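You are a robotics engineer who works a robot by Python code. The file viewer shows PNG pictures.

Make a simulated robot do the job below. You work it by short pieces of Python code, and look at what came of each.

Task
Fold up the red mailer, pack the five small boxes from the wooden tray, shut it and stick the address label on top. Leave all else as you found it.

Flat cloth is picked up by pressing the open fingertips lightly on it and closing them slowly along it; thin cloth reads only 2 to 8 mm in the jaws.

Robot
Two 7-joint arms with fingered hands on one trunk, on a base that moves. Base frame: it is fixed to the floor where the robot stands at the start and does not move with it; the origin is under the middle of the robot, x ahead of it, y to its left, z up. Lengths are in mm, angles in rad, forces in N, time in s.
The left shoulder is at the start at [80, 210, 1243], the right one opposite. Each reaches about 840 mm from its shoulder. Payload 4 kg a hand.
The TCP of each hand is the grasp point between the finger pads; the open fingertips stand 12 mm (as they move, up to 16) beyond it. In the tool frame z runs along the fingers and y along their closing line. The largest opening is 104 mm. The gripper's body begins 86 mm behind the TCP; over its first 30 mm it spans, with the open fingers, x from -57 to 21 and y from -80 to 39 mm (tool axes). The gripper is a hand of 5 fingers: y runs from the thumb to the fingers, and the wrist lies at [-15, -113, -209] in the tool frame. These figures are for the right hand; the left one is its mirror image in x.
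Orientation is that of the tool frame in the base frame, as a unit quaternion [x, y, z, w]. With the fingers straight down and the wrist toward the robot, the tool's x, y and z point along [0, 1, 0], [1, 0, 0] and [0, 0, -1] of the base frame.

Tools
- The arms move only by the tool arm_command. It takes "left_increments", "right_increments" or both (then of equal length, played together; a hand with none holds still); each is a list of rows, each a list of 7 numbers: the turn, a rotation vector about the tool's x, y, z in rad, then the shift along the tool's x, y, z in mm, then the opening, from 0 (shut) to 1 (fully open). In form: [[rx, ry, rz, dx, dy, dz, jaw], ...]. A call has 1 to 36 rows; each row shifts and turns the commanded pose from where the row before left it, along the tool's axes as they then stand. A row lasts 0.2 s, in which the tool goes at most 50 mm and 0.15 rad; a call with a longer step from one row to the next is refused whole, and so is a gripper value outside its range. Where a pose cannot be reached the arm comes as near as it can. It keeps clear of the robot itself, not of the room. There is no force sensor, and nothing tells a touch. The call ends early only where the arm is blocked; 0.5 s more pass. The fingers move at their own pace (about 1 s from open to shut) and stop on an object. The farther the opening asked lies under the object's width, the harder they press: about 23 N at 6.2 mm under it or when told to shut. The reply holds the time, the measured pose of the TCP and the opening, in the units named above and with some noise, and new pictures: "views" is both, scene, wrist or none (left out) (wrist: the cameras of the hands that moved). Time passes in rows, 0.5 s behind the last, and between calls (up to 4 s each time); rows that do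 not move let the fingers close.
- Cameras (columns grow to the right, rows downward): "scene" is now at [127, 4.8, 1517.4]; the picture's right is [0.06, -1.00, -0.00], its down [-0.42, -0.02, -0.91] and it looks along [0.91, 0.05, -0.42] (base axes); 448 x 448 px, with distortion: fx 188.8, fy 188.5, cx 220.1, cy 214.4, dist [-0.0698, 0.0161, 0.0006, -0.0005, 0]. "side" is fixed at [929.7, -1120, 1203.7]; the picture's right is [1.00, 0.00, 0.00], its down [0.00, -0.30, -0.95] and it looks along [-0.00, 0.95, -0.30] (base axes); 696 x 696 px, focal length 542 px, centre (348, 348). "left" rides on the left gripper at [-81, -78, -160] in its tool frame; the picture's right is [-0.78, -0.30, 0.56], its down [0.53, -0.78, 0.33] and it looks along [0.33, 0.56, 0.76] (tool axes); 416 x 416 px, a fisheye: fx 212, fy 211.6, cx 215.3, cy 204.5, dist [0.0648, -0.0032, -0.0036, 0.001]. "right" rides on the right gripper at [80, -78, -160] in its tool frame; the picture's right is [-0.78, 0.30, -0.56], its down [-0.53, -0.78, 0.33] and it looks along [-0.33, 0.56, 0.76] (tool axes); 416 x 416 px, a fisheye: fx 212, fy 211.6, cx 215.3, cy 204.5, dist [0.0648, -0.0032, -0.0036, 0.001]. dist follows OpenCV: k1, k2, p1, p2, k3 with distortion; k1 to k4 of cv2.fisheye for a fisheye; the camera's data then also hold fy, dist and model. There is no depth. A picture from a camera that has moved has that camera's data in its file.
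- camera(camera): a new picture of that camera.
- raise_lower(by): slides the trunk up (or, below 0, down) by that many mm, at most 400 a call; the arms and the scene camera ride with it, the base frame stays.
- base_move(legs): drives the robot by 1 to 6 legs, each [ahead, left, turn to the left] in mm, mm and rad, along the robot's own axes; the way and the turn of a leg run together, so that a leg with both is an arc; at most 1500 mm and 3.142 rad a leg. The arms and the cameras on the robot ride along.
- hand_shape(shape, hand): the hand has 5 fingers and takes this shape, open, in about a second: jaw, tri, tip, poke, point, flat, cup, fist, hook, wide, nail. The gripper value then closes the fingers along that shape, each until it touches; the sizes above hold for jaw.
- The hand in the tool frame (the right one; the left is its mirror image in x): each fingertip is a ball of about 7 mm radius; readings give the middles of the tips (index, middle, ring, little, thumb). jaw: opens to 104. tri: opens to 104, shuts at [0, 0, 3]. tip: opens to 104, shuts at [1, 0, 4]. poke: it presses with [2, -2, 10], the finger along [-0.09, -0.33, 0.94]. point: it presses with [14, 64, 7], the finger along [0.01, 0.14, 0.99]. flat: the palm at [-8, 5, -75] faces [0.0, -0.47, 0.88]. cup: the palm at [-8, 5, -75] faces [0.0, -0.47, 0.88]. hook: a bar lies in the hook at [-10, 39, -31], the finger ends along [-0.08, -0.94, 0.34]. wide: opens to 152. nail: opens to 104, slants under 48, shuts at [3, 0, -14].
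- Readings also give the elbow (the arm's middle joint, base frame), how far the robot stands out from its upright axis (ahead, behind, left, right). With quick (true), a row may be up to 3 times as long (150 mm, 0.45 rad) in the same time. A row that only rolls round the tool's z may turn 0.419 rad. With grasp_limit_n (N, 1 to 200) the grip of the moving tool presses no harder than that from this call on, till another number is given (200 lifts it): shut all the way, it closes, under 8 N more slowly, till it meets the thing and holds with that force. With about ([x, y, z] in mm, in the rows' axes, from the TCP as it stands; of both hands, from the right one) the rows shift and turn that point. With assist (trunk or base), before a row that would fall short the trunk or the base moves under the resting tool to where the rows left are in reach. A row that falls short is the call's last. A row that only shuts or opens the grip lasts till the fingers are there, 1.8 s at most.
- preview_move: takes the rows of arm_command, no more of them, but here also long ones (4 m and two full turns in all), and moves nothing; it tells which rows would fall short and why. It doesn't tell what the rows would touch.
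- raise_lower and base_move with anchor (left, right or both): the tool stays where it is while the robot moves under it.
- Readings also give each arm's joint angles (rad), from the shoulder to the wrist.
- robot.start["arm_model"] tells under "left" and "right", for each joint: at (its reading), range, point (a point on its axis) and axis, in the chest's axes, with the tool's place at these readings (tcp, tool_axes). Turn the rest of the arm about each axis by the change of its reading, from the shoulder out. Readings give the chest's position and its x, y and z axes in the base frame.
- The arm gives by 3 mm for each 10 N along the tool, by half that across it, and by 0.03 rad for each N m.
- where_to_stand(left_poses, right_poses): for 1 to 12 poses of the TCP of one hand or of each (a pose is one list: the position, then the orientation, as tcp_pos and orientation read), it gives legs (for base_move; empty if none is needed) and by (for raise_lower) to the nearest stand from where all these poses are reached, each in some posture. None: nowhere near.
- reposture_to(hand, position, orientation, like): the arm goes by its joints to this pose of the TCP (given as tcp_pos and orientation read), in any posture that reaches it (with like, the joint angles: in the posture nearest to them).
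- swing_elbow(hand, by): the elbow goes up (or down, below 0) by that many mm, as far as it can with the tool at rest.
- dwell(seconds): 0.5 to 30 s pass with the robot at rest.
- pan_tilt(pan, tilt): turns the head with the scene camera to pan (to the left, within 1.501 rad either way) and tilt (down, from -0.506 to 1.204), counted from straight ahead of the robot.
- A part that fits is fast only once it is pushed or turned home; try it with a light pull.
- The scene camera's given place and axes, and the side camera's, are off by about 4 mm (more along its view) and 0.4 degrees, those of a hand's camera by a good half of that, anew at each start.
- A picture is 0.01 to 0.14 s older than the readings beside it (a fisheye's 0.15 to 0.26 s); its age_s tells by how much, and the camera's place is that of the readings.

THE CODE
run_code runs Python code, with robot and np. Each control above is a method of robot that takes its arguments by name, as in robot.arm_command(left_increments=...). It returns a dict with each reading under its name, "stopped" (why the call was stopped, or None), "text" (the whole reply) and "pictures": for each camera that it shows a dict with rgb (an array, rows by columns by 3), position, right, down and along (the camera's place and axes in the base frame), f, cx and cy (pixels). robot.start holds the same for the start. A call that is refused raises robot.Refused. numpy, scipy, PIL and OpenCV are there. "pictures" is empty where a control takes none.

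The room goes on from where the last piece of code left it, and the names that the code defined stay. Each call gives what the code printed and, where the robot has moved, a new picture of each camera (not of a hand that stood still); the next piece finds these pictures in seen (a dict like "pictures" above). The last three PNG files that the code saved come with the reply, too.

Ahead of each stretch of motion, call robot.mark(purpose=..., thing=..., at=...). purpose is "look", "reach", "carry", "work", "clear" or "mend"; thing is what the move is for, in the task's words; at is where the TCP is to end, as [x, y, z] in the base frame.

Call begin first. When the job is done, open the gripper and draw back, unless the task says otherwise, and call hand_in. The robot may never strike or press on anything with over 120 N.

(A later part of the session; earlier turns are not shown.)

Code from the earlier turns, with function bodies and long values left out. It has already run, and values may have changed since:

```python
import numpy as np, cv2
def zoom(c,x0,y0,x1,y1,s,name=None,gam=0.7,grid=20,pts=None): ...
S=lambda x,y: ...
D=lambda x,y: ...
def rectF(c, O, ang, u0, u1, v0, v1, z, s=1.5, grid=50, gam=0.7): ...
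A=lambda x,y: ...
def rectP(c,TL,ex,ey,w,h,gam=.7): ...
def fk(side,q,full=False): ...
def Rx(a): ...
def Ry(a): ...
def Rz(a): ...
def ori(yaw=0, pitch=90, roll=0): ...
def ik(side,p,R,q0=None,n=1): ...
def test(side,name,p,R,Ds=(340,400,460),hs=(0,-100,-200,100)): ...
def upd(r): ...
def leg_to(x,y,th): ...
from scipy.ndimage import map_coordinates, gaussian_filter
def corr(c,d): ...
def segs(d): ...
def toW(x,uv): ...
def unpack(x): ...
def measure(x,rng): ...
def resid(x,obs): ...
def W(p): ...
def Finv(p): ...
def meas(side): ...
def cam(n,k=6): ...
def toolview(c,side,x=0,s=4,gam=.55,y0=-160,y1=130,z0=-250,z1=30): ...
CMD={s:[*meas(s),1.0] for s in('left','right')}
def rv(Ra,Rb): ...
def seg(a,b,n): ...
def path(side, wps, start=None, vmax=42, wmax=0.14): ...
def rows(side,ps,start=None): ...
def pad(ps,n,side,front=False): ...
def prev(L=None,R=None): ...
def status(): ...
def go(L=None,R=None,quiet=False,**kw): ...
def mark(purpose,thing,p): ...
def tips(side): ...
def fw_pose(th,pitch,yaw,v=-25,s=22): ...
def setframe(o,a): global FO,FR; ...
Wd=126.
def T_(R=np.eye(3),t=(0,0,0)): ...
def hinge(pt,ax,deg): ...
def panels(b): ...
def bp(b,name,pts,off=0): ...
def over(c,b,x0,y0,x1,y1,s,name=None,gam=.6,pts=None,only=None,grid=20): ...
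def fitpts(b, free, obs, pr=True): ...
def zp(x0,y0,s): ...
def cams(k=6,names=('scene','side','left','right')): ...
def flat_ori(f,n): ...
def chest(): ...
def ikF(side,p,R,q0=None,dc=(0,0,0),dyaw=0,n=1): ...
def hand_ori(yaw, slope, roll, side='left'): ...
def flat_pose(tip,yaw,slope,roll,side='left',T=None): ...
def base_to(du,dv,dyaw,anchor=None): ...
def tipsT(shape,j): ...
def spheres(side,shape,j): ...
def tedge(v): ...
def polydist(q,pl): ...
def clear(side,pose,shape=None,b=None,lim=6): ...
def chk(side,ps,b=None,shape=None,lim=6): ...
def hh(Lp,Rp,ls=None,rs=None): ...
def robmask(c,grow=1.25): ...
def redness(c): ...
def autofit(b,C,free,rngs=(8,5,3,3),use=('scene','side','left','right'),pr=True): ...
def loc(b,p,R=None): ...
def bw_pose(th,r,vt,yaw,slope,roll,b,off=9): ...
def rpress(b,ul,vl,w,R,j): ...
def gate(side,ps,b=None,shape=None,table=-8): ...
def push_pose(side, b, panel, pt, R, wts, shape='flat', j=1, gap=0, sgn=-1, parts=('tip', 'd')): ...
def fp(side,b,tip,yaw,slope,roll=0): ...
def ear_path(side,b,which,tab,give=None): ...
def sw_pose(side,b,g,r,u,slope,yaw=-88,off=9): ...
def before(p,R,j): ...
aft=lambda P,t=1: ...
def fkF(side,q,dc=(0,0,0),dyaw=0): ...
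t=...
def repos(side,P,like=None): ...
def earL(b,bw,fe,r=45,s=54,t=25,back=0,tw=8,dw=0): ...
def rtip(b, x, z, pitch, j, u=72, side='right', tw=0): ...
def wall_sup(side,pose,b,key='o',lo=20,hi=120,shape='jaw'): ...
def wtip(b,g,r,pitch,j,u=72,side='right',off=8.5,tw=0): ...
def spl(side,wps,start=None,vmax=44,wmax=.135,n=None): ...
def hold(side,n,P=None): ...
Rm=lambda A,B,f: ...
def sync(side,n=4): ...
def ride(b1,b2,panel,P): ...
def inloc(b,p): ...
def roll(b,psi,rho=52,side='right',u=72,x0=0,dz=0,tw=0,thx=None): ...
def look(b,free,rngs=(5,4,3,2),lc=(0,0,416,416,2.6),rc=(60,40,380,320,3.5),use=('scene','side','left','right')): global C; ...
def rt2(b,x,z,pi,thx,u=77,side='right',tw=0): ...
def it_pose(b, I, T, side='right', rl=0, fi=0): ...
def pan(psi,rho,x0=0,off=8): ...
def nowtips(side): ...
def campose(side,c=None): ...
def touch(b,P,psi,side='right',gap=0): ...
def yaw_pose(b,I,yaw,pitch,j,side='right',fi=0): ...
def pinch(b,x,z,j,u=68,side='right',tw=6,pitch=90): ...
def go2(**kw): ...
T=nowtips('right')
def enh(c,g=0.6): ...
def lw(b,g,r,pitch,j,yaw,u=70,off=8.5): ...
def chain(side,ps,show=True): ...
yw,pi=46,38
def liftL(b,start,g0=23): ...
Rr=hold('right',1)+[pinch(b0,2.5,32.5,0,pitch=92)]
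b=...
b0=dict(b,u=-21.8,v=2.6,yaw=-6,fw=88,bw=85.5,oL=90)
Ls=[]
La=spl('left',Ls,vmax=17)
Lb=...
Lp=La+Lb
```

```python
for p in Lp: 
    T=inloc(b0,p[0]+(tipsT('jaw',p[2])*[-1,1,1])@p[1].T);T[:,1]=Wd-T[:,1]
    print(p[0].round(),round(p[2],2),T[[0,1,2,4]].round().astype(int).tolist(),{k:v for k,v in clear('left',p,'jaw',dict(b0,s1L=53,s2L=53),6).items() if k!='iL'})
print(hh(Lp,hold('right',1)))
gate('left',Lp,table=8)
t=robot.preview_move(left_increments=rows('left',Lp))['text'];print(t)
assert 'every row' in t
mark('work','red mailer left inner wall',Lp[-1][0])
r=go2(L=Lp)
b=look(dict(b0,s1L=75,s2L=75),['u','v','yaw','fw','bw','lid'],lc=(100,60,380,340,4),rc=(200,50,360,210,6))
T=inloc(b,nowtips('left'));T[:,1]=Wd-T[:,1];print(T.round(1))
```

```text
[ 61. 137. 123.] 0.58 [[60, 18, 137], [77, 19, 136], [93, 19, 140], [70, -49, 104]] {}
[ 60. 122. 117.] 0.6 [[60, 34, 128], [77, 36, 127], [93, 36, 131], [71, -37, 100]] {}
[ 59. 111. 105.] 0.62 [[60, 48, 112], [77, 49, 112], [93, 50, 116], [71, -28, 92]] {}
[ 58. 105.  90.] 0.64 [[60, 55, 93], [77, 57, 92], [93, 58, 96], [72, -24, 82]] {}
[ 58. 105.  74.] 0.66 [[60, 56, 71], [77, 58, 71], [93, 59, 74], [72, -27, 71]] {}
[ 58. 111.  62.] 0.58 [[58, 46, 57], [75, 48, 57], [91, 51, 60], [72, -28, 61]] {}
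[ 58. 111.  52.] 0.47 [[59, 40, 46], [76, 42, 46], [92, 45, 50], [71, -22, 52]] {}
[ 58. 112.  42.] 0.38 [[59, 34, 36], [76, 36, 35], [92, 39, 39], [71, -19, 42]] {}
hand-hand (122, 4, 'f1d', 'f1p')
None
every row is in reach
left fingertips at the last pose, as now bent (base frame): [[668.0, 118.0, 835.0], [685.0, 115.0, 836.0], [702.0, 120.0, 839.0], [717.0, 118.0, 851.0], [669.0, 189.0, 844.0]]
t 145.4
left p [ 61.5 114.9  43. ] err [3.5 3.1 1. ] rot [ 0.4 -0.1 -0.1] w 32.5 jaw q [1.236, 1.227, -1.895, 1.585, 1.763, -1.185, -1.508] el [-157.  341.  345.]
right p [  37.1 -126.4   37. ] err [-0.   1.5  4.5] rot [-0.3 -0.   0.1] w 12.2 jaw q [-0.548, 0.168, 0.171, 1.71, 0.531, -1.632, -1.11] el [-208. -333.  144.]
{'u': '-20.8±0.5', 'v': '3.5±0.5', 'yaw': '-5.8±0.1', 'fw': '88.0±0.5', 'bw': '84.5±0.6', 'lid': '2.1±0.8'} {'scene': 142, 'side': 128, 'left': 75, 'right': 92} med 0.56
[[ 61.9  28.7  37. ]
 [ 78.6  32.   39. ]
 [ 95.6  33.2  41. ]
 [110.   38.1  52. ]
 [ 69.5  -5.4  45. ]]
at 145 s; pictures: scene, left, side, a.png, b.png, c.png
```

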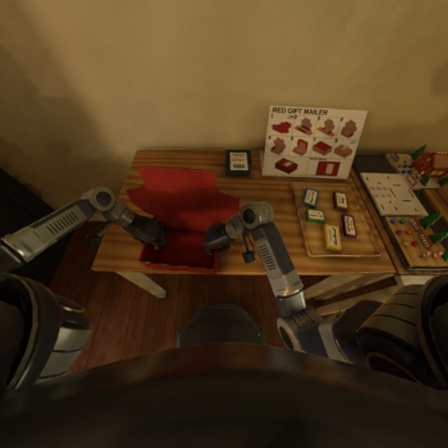

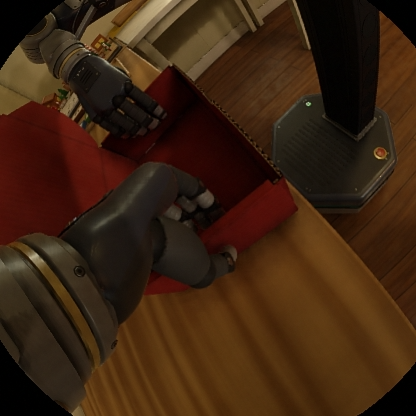

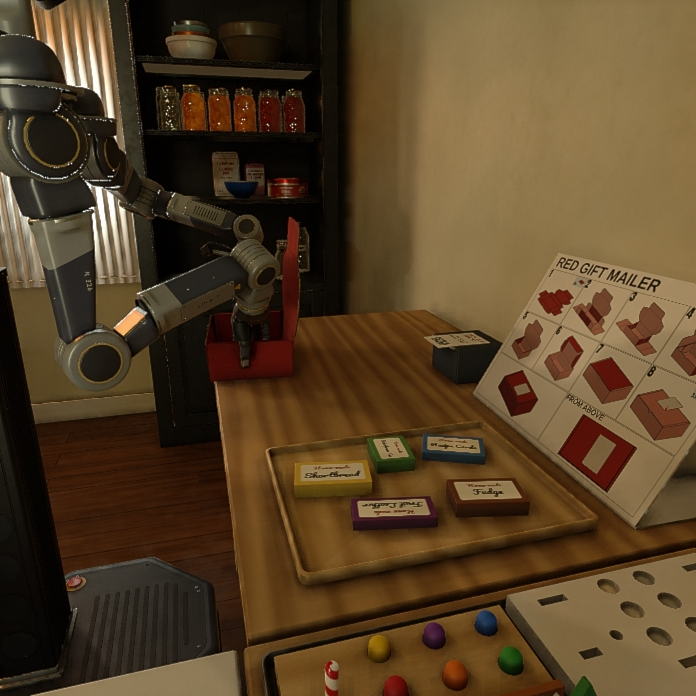

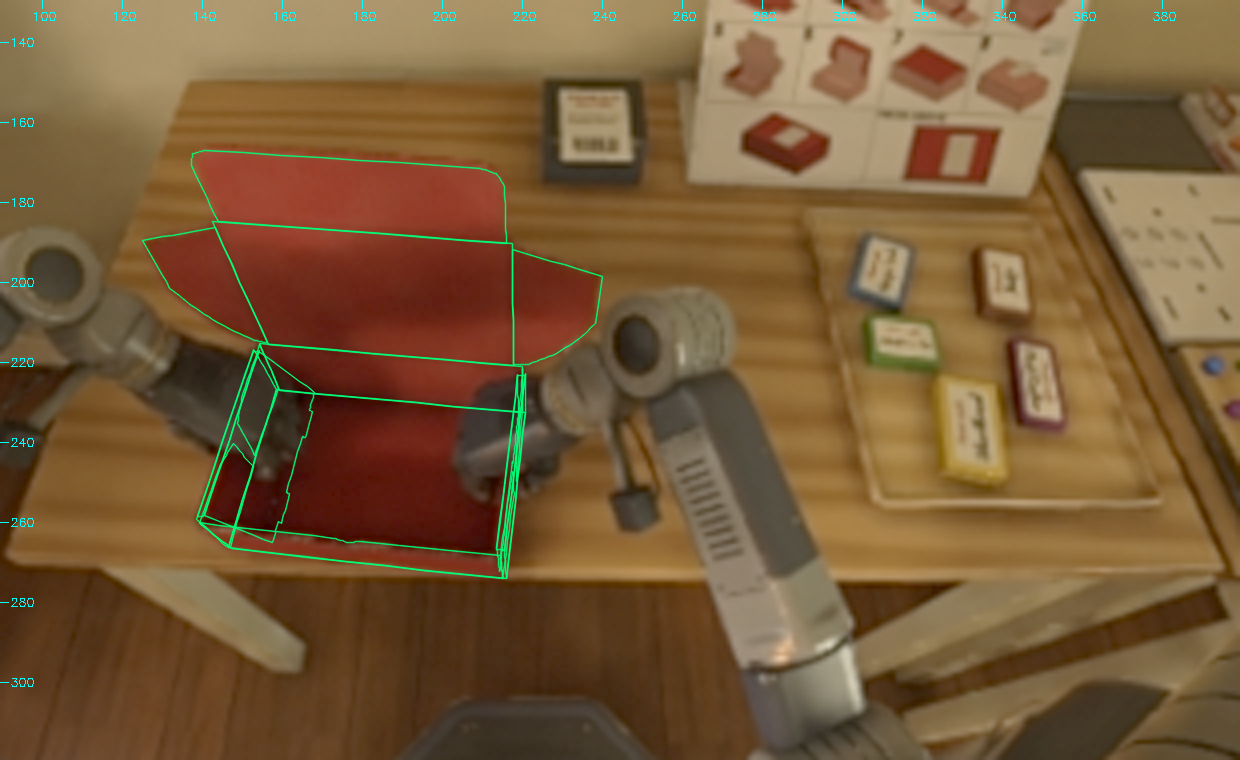

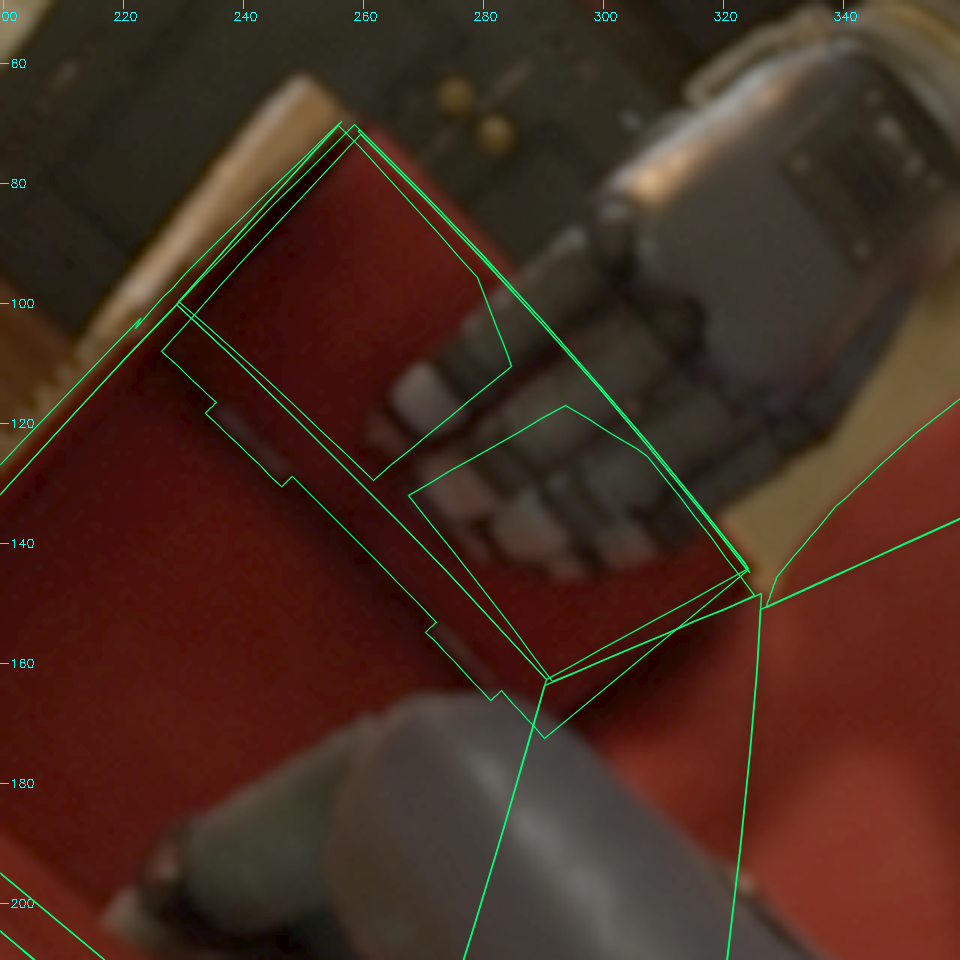

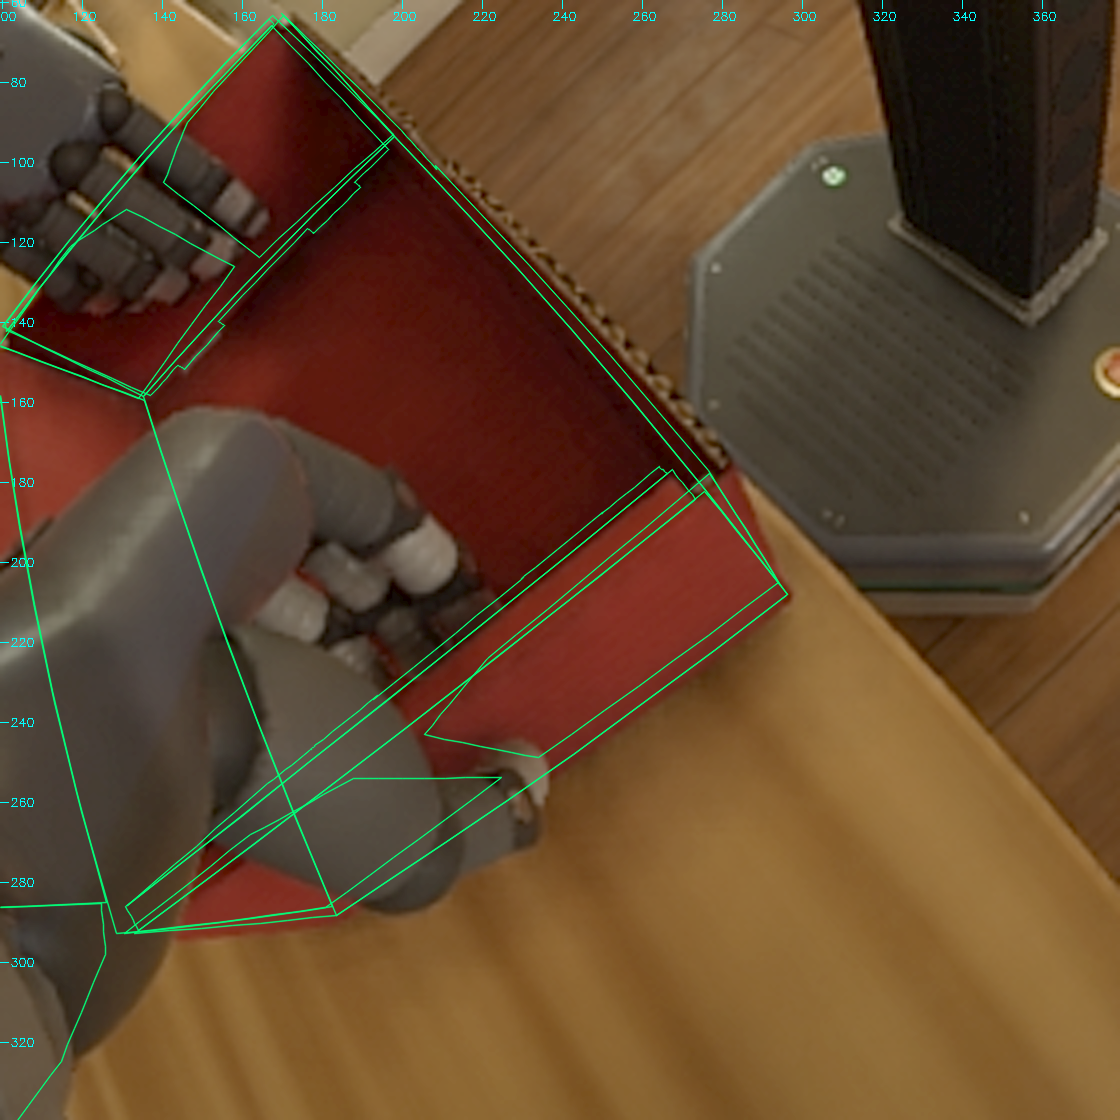

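```python
b0=dict(b,u=-21.3,v=3,yaw=-5.9)
CA=cams(12)
Lp=[pinch(b0,7.5,41.5,.2,side='left',pitch=92),pinch(b0,6,41.5,0,side='left',pitch=86),pinch(b0,4.5,41.5,0,side='left',pitch=79),pinch(b0,3,41.5,0,side='left',pitch=72)]
Lp+=hold('left',5,Lp[-1])
gate('left',Lp,table=8)
mark('work','red mailer left inner wall',Lp[-1][0])
r=go2(L=Lp)
print(r['left_fingertips'])
CB=cams(12)
T=nowtips('left');print(((T-CMD['left'][0])@CMD['left'][1]).round(1))
over(enh(CB['right']),dict(b0,s1L=90,s2L=90),215,60,335,180,8,'a.png',only=['iL'])
zoom(enh(CB['right']),225,100,295,170,13,'b.png')
zoom(enh(CA['left']),130,85,205,165,12,'c.png')
```

```text
t 147.3
left p [ 61.7 122.3  42.1] err [2.7 3.9 0.6] rot [ 1.1 -0.2 -0.1] w 14.0 jaw q [1.271, 1.075, -1.782, 1.236, 2.086, -1.464, -1.906] el [-172.  329.  300.]
right p [  37.4 -126.8   36.5] err [0.3 1.1 4. ] rot [-0.2  0.1  0.2] w 12.0 jaw q [-0.548, 0.168, 0.171, 1.714, 0.529, -1.634, -1.11] el [-212. -330.  140.]
[[-6.0, 13.0, 4.3], [11.3, 13.4, 3.4], [26.9, 12.5, -0.9], [42.2, 12.9, -11.4], [-1.5, -6.3, -0.5]]
[[ -4.   12.3   2.4]
 [ 13.1  12.1   1.3]
 [ 29.3  10.5  -2.4]
 [ 43.5  12.2 -13.4]
 [  0.6  -7.   -1.8]]
at 147 s; pictures: scene, left, side, a.png, b.png, c.png
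```

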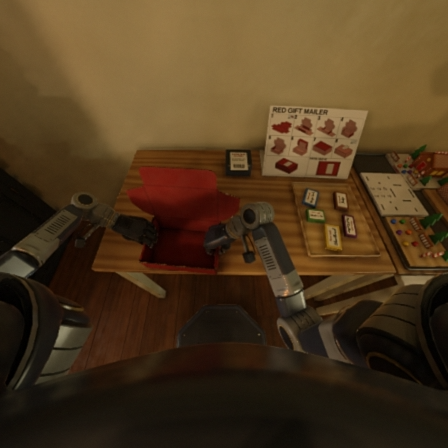

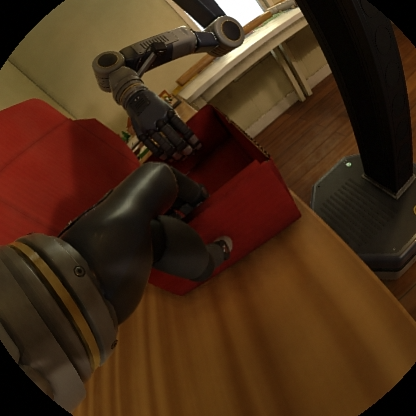

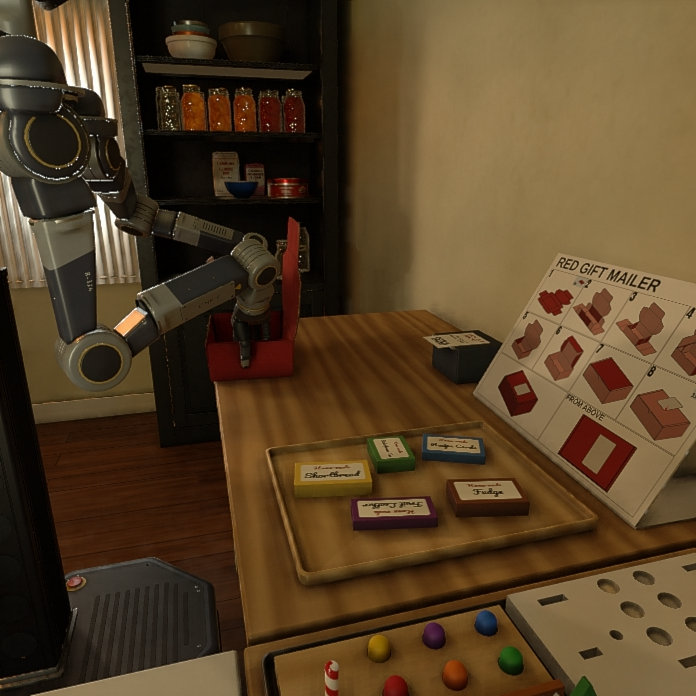

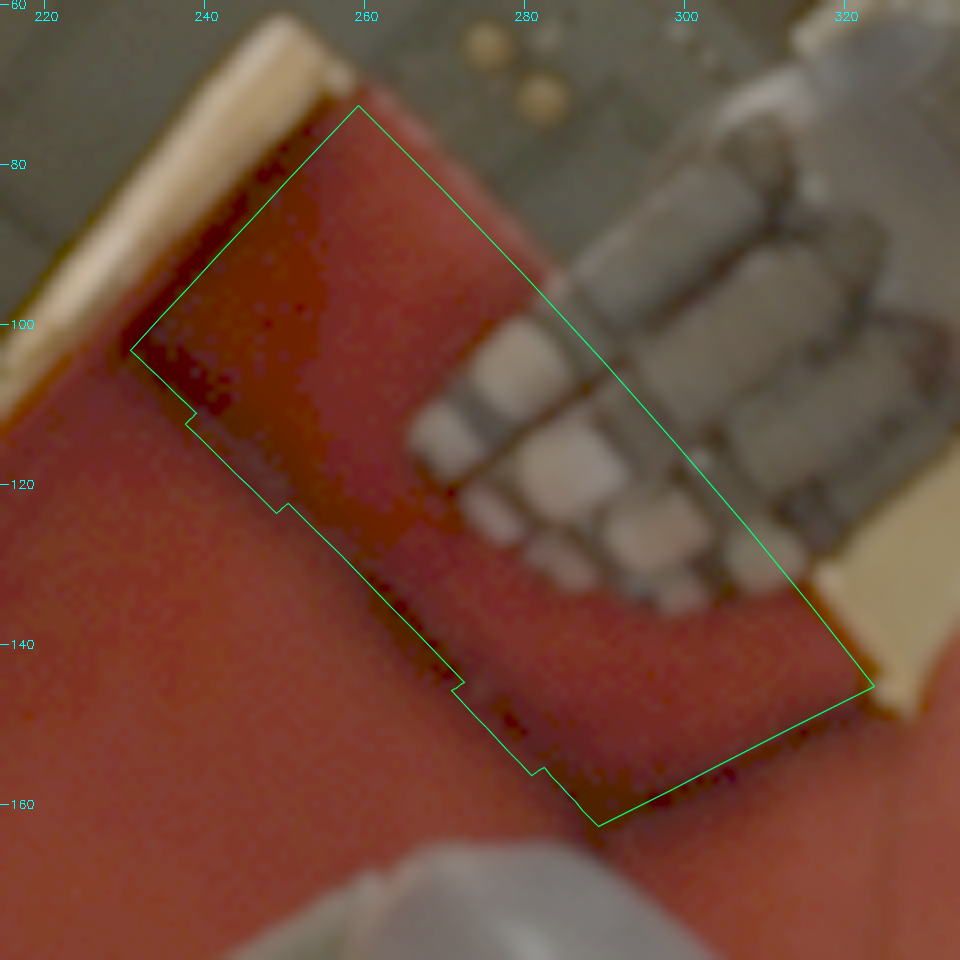

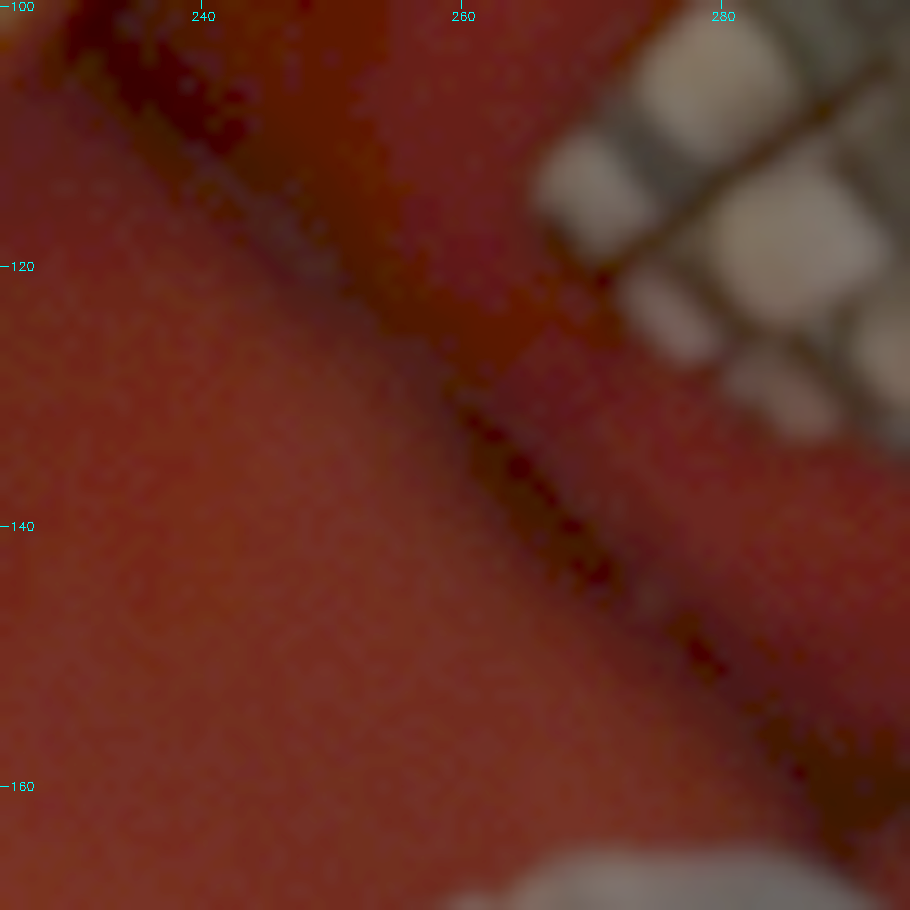

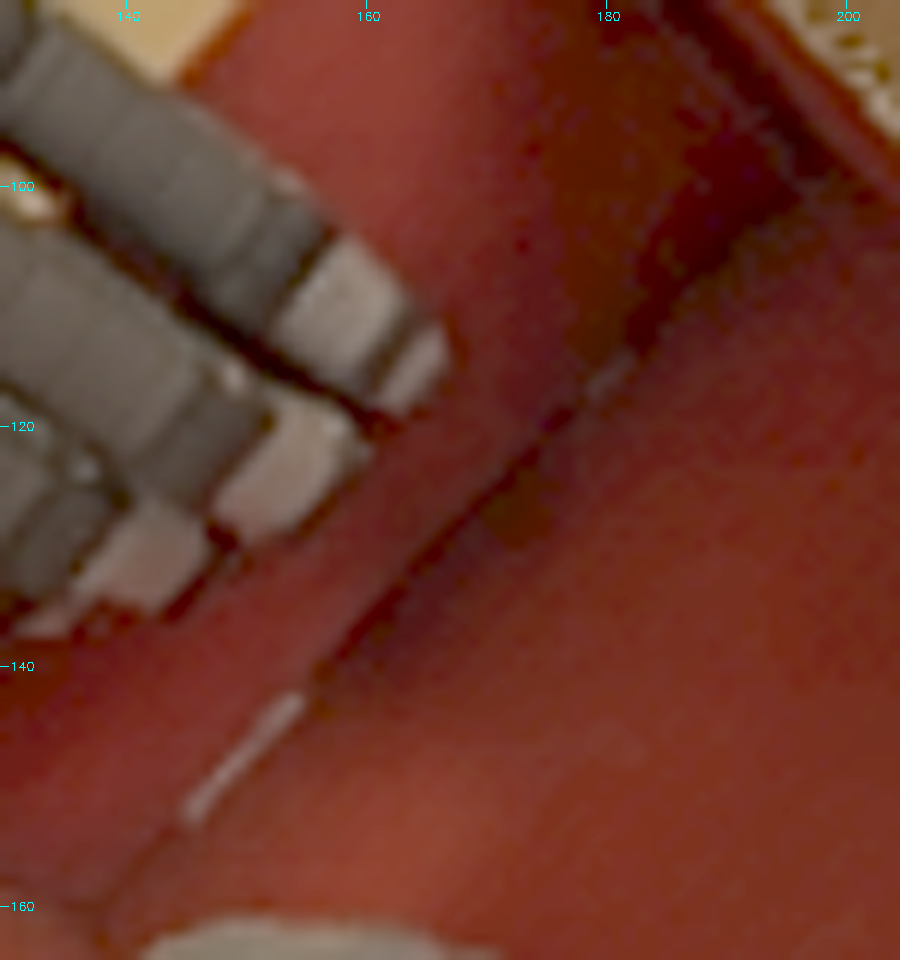

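```python
Lp=[pinch(b0,2.5,39,0,side='left',pitch=79.5),pinch(b0,2,35.5,0,side='left',pitch=87),pinch(b0,1.5,32,0,side='left',pitch=94.5)]
gate('left',Lp,table=8)
mark('work','red mailer left inner wall tabs',Lp[-1][0])
r=go2(L=Lp)
print(r['left_fingertips'])
CD=cams(12)
def prof(c,p0,p1,n=60,wd=6):
    p0=np.array(p0,float);p1=np.array(p1,float);d=(p1-p0)/np.linalg.norm(p1-p0);t=np.array([-d[1],d[0]])
    s=np.linspace(0,1,n);im=c['rgb'].astype(float);f=im[...,0]-im[...,1]
    return np.mean([map_coordinates(f,[(p0[1]+(p1[1]-p0[1])*s+k*t[1]),(p0[0]+(p1[0]-p0[0])*s+k*t[0])],order=1) for k in np.arange(-wd,wd+.1)],0)
for nm,c in(('156',CA),('pinched',CB),('pressed',CD)):
    f=prof(c['right'],(266,86),(278,74),n=171);m=(f[:30].mean()+f[-20:].mean())/2;k=np.where(f>m)[0].max()
    print(nm,round(k*np.hypot(12,12)/170,2),campose('right',dict(c['right']))[0].round(1))
zoom(enh(CB['right']),215,60,335,180,8,'a.png');zoom(enh(CD['right']),215,60,335,180,8,'b.png')
zoom(enh(CD['left']),90,50,330,290,4.5,'c.png')
```

```text
t 148.3
left p [ 61.4 121.2  40.6] err [2.3 1.4 8.6] rot [ 0.4 -0.1 -0.3] w 14.0 jaw q [1.244, 1.23, -1.902, 1.548, 1.812, -1.187, -1.564] el [-160.  346.  347.]
right p [  37.2 -127.    36.5] err [0.1 1.  4. ] rot [-0.4 -0.2  0.3] w 11.9 jaw q [-0.548, 0.169, 0.171, 1.709, 0.529, -1.63, -1.11] el [-208. -332.  141.]
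[[-6.3, 12.7, 3.5], [10.4, 12.0, 1.7], [27.0, 10.2, -1.1], [41.6, 11.6, -12.4], [-1.9, -7.3, -0.7]]
156 8.19 [  38.5 -129.4   40.4]
pinched 7.79 [  38.  -129.3   39.5]
pressed 7.99 [  39.1 -130.9   39.7]
at 148 s; pictures: scene, left, side, a.png, b.png, c.png
```

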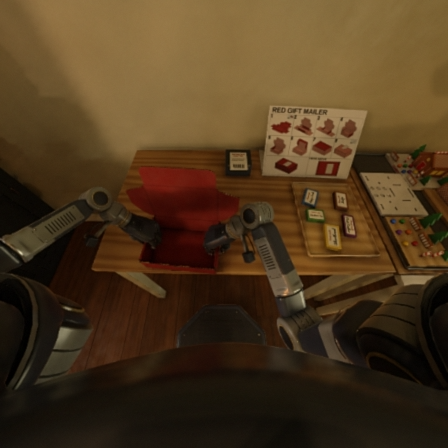

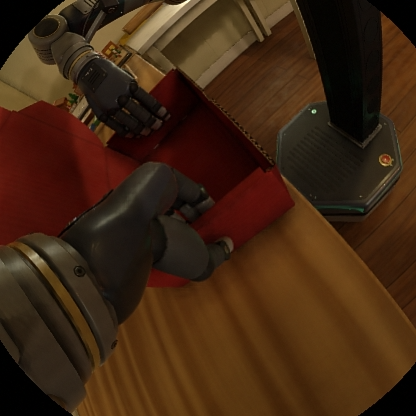

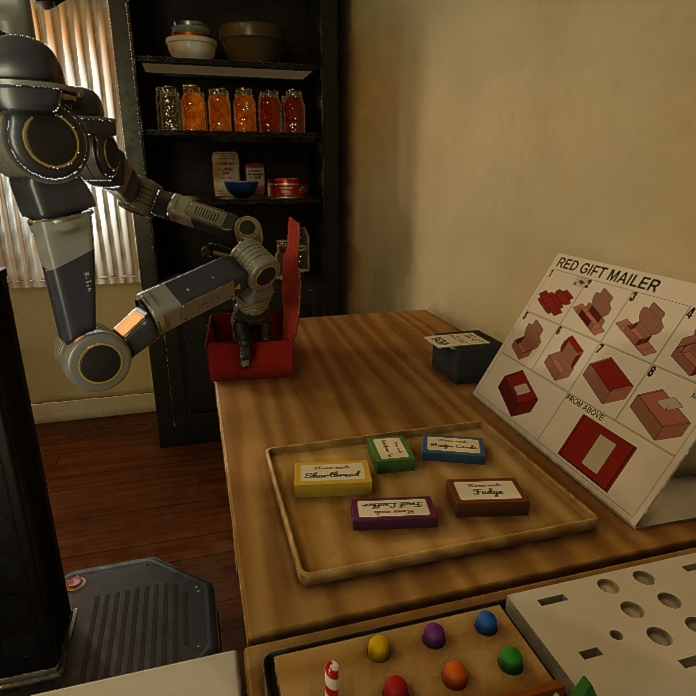

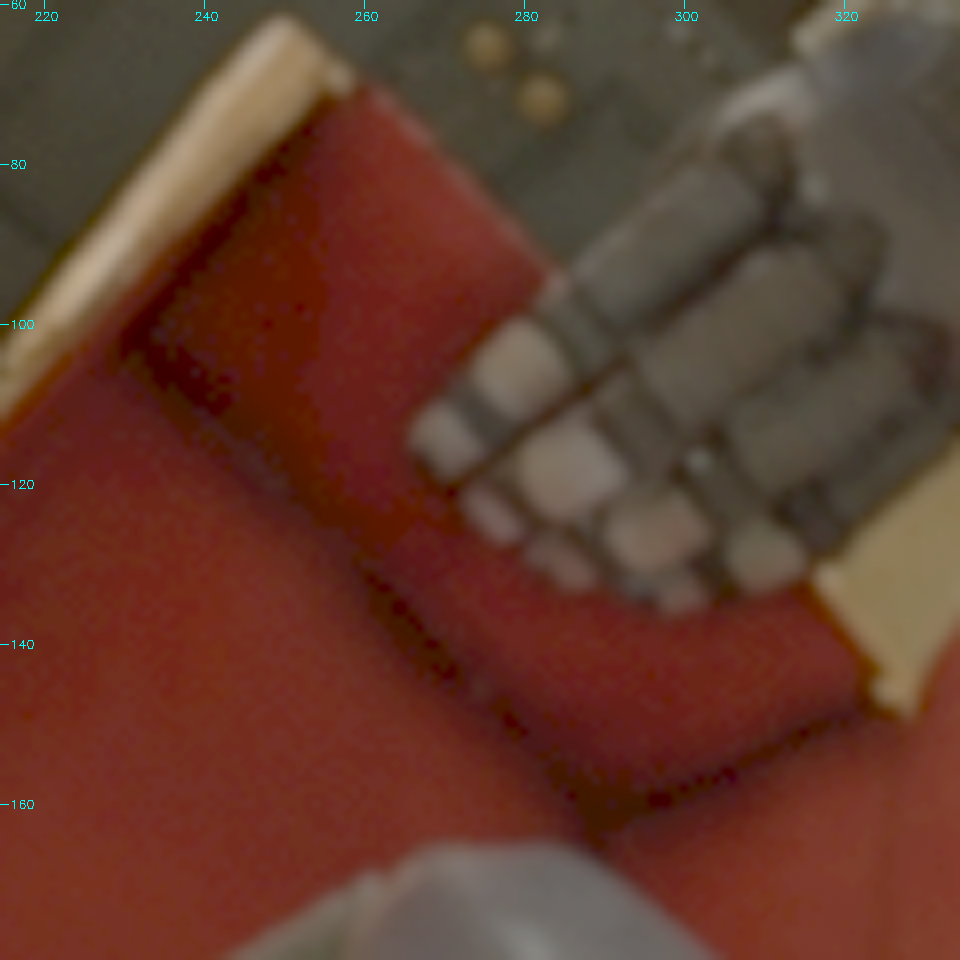

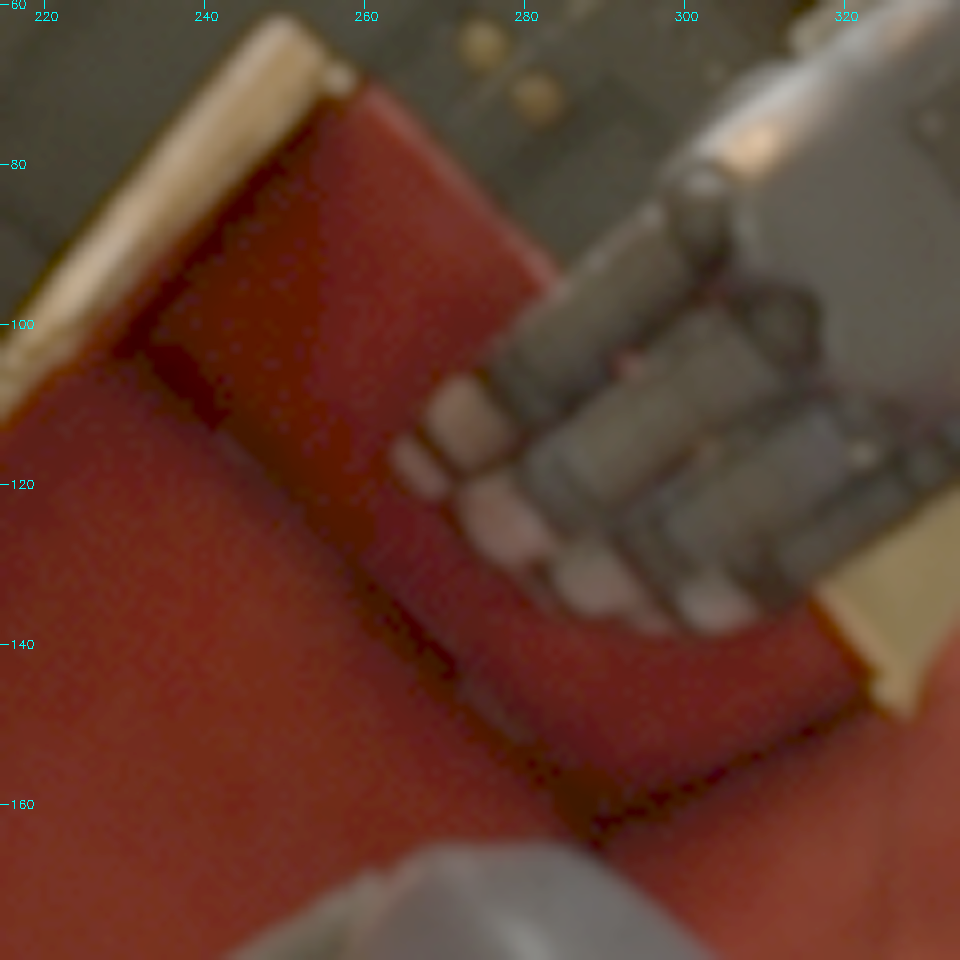

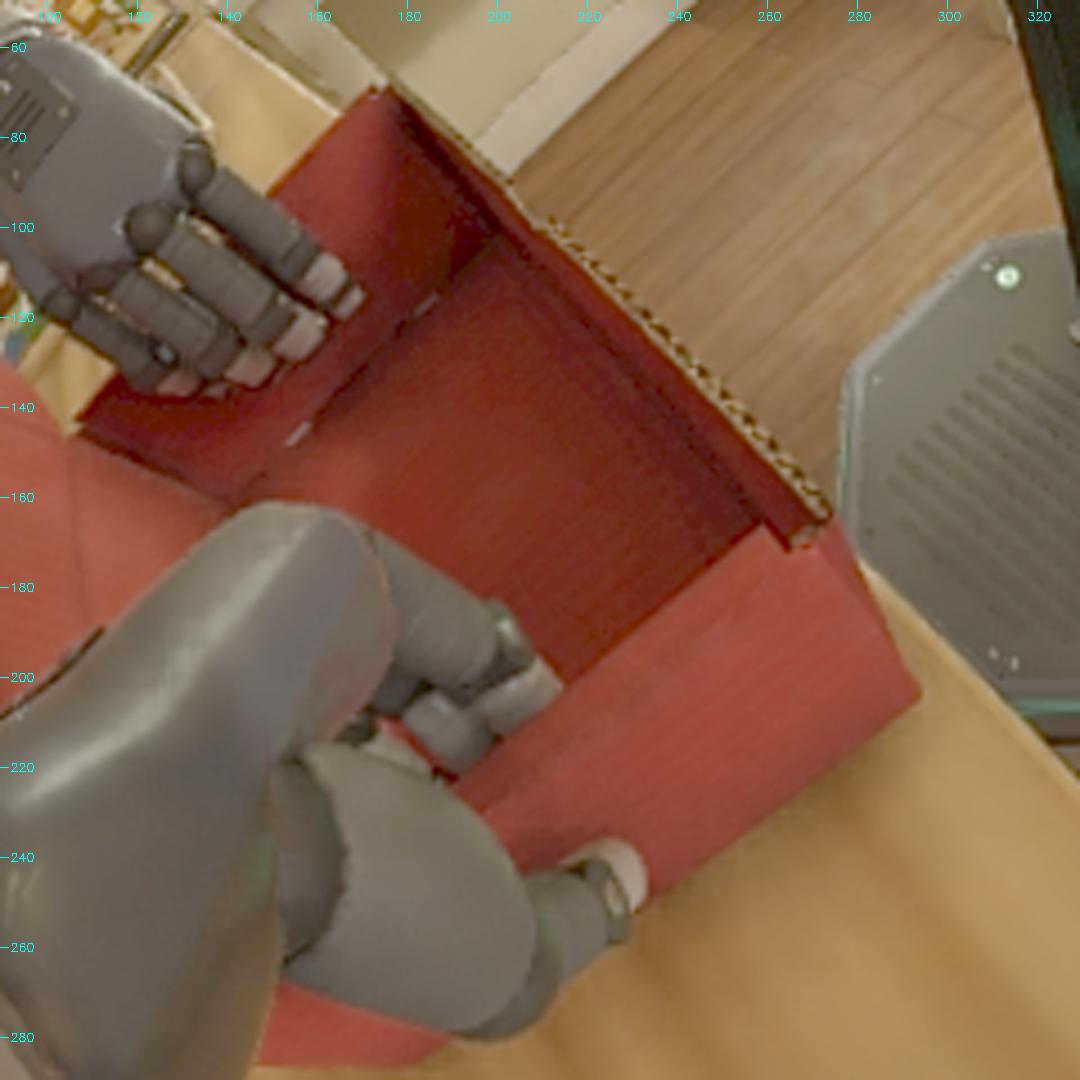

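```python
b0=autofit(dict(b0,s1L=90,s2L=90),CD,['u','v','yaw','fw','bw','lid'],rngs=(3,2))
bT=dict(b0,u=62,v=-60,yaw=0)
cL,cR=CMD['left'],CMD['right']
L0=(cL[0]+[0,0,10.5],cL[1],0.);R0=(cR[0]+[0,.8,7.8],cR[1],0.)
def mv(P,f,dz):
    bb=dict(b0,**{k:b0[k]+(bT[k]-b0[k])*f for k in('u','v','yaw')});Q=ride(b0,bb,'base',P);return (Q[0]+[0,0,dz],Q[1],0.)
F_=[(0,0),(.15,2),(.42,3),(.7,3),(.92,1),(1,-3.5)]
Lp=[mv(L0,f,z) for f,z in F_];Rr=[mv(R0,f,z) for f,z in F_]
Lp.append((Lp[-1][0],Lp[-1][1],.33));Rr.append((Rr[-1][0],Rr[-1][1],.33))
gate('left',Lp,table=8);gate('right',Rr,table=8)
t=robot.preview_move(left_increments=rows('left',Lp),right_increments=rows('right',Rr))['text'];print(t)
assert 'every row' in t
mark('carry','red mailer',Rr[-1][0])
r=go2(L=Lp,R=Rr)
b=look(bT,['u','v','yaw','fw','bw','lid'],lc=(90,50,330,290,4.5),rc=(130,40,370,280,4.5))
```

```text
{'u': '-20.7±0.5', 'v': '1.6±0.5', 'yaw': '-5.7±0.1', 'fw': '87.9±0.5', 'bw': '86.0±0.6', 'lid': '-0.2±0.9'} {'scene': 138, 'side': 130, 'left': 52, 'right': 87} med 0.46
every row is in reach
left fingertips at the last pose, as now bent (base frame): [[749.0, 116.0, 836.0], [766.0, 120.0, 837.0], [781.0, 125.0, 840.0], [796.0, 125.0, 851.0], [749.0, 136.0, 840.0]]
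right fingertips at the last pose, as now bent (base frame): [[813.0, -102.0, 831.0], [829.0, -96.0, 832.0], [845.0, -90.0, 835.0], [858.0, -83.0, 847.0], [825.0, -117.0, 834.0]]
t 150.9
left p [133.4  65.4  40.1] err [ 3.7 -0.2  1.1] rot [ 0.5 -0.3 -0.1] w 34.5 jaw q [0.972, 1.199, -1.799, 1.375, 1.81, -1.131, -1.389] el [-93. 315. 337.]
right p [ 133.2 -181.    33.5] err [ 0.9  1.4 -3.3] rot [ 0.3  0.4 -0.2] w 36.1 jaw q [-0.333, 0.445, 0.218, 1.365, 0.508, -1.768, -1.445] el [-127. -310.  164.]
{'u': '62.2±0.3', 'v': '-58.8±0.4', 'yaw': '0.1±0.1', 'fw': '87.5±0.5', 'bw': '84.2±0.9', 'lid': '2.8±1.2'} {'scene': 152, 'side': 116, 'left': 72, 'right': 78} med 0.46
at 151 s; pictures: scene, right, left, side, a.png, b.png, c.png
```

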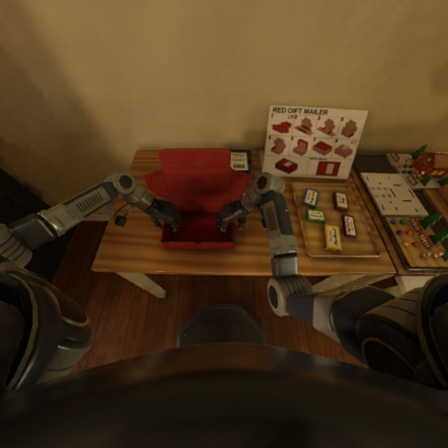

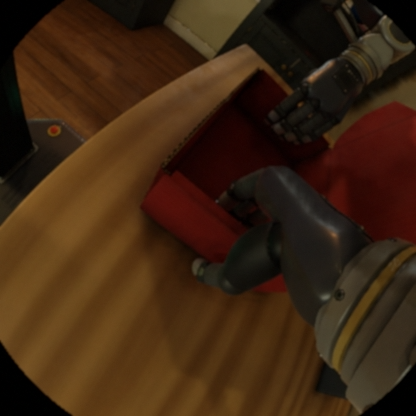

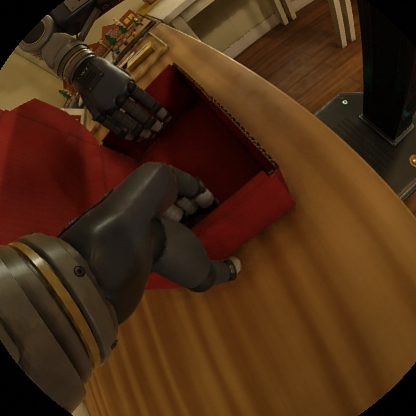

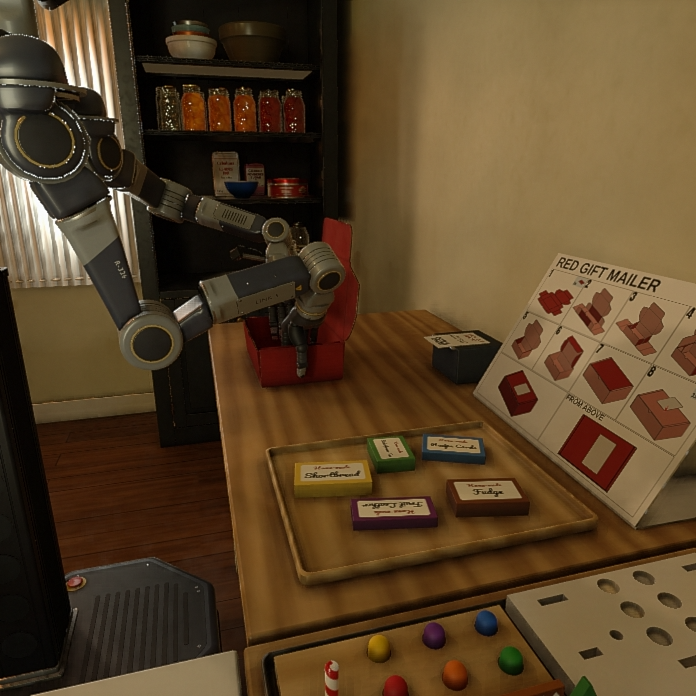

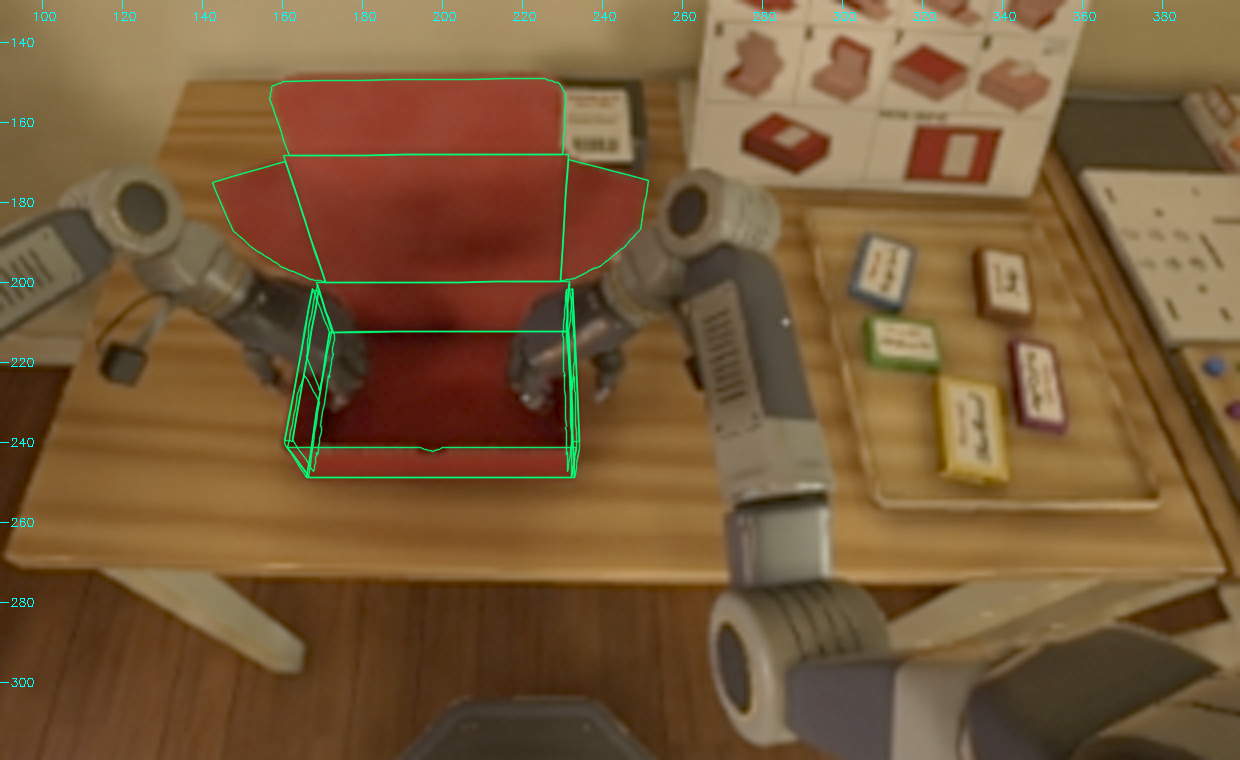

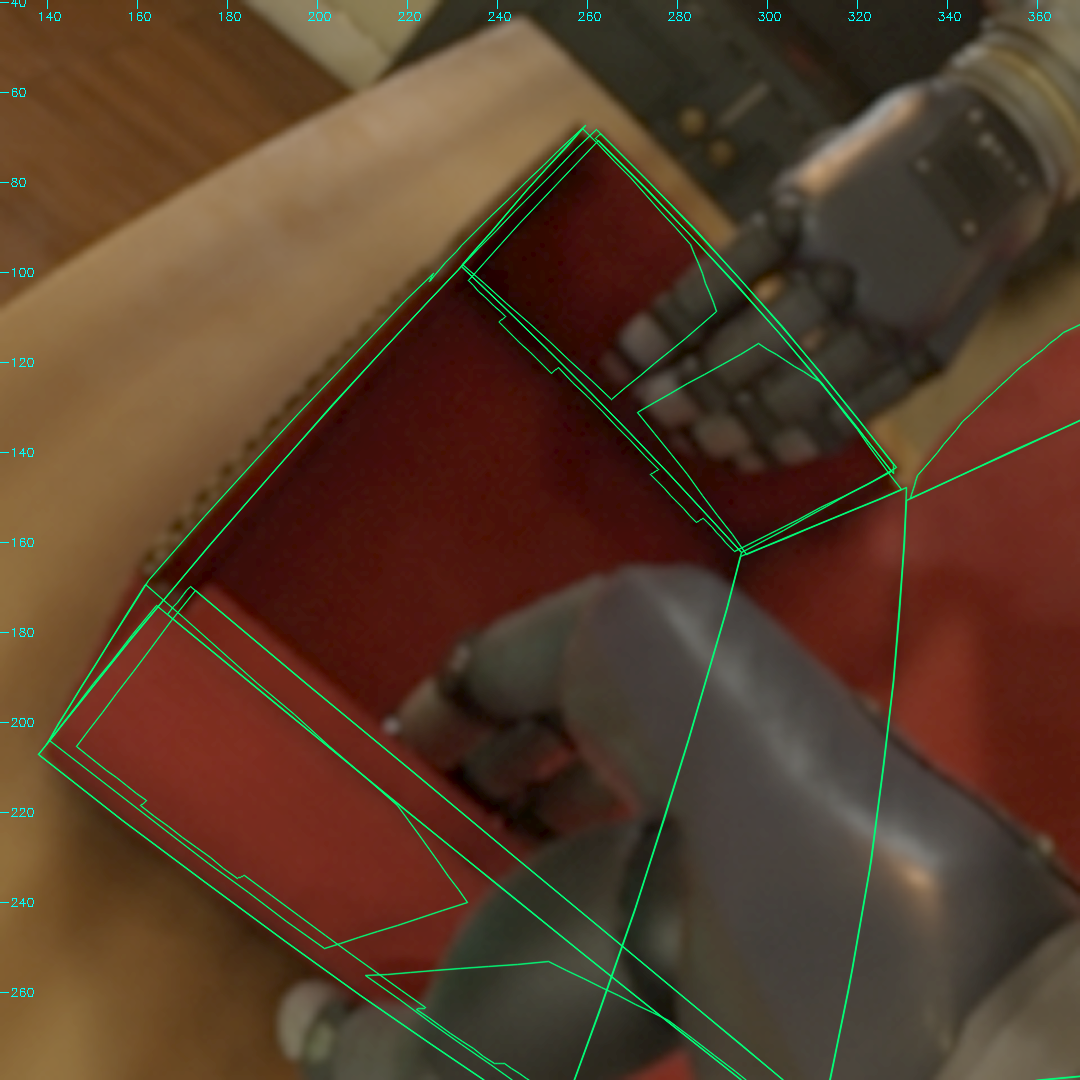

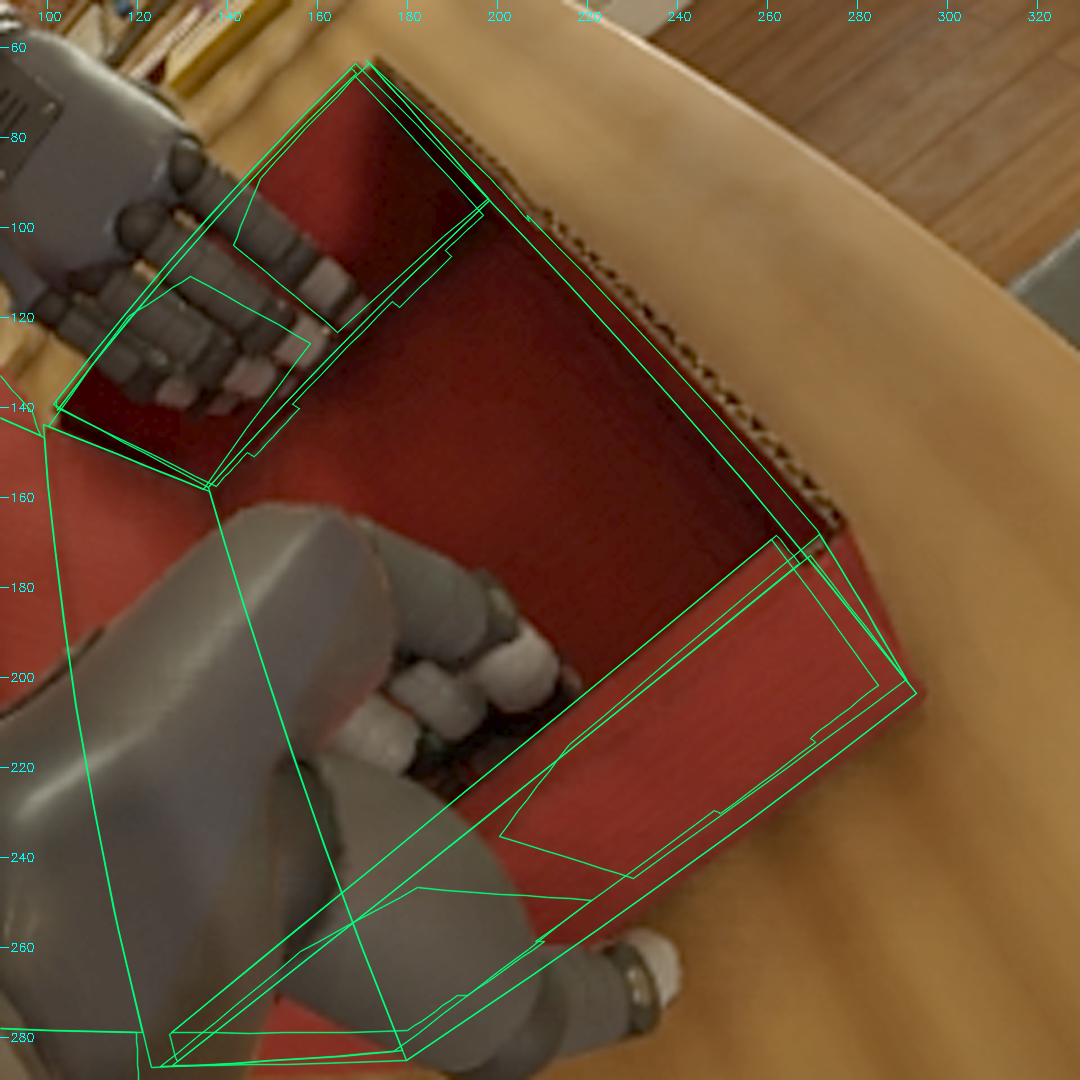

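```python
b0=dict(b)
CS=cams(16,('scene','side'))
zoom(CS['side'],280,420,420,545,8.5,'a.png')
zoom(CS['side'],405,420,545,545,8.5,'b.png')
zoom(CS['scene'],292,180,368,258,14,'c.png')
```

```text
at 151 s; pictures: a.png, b.png, c.png
```

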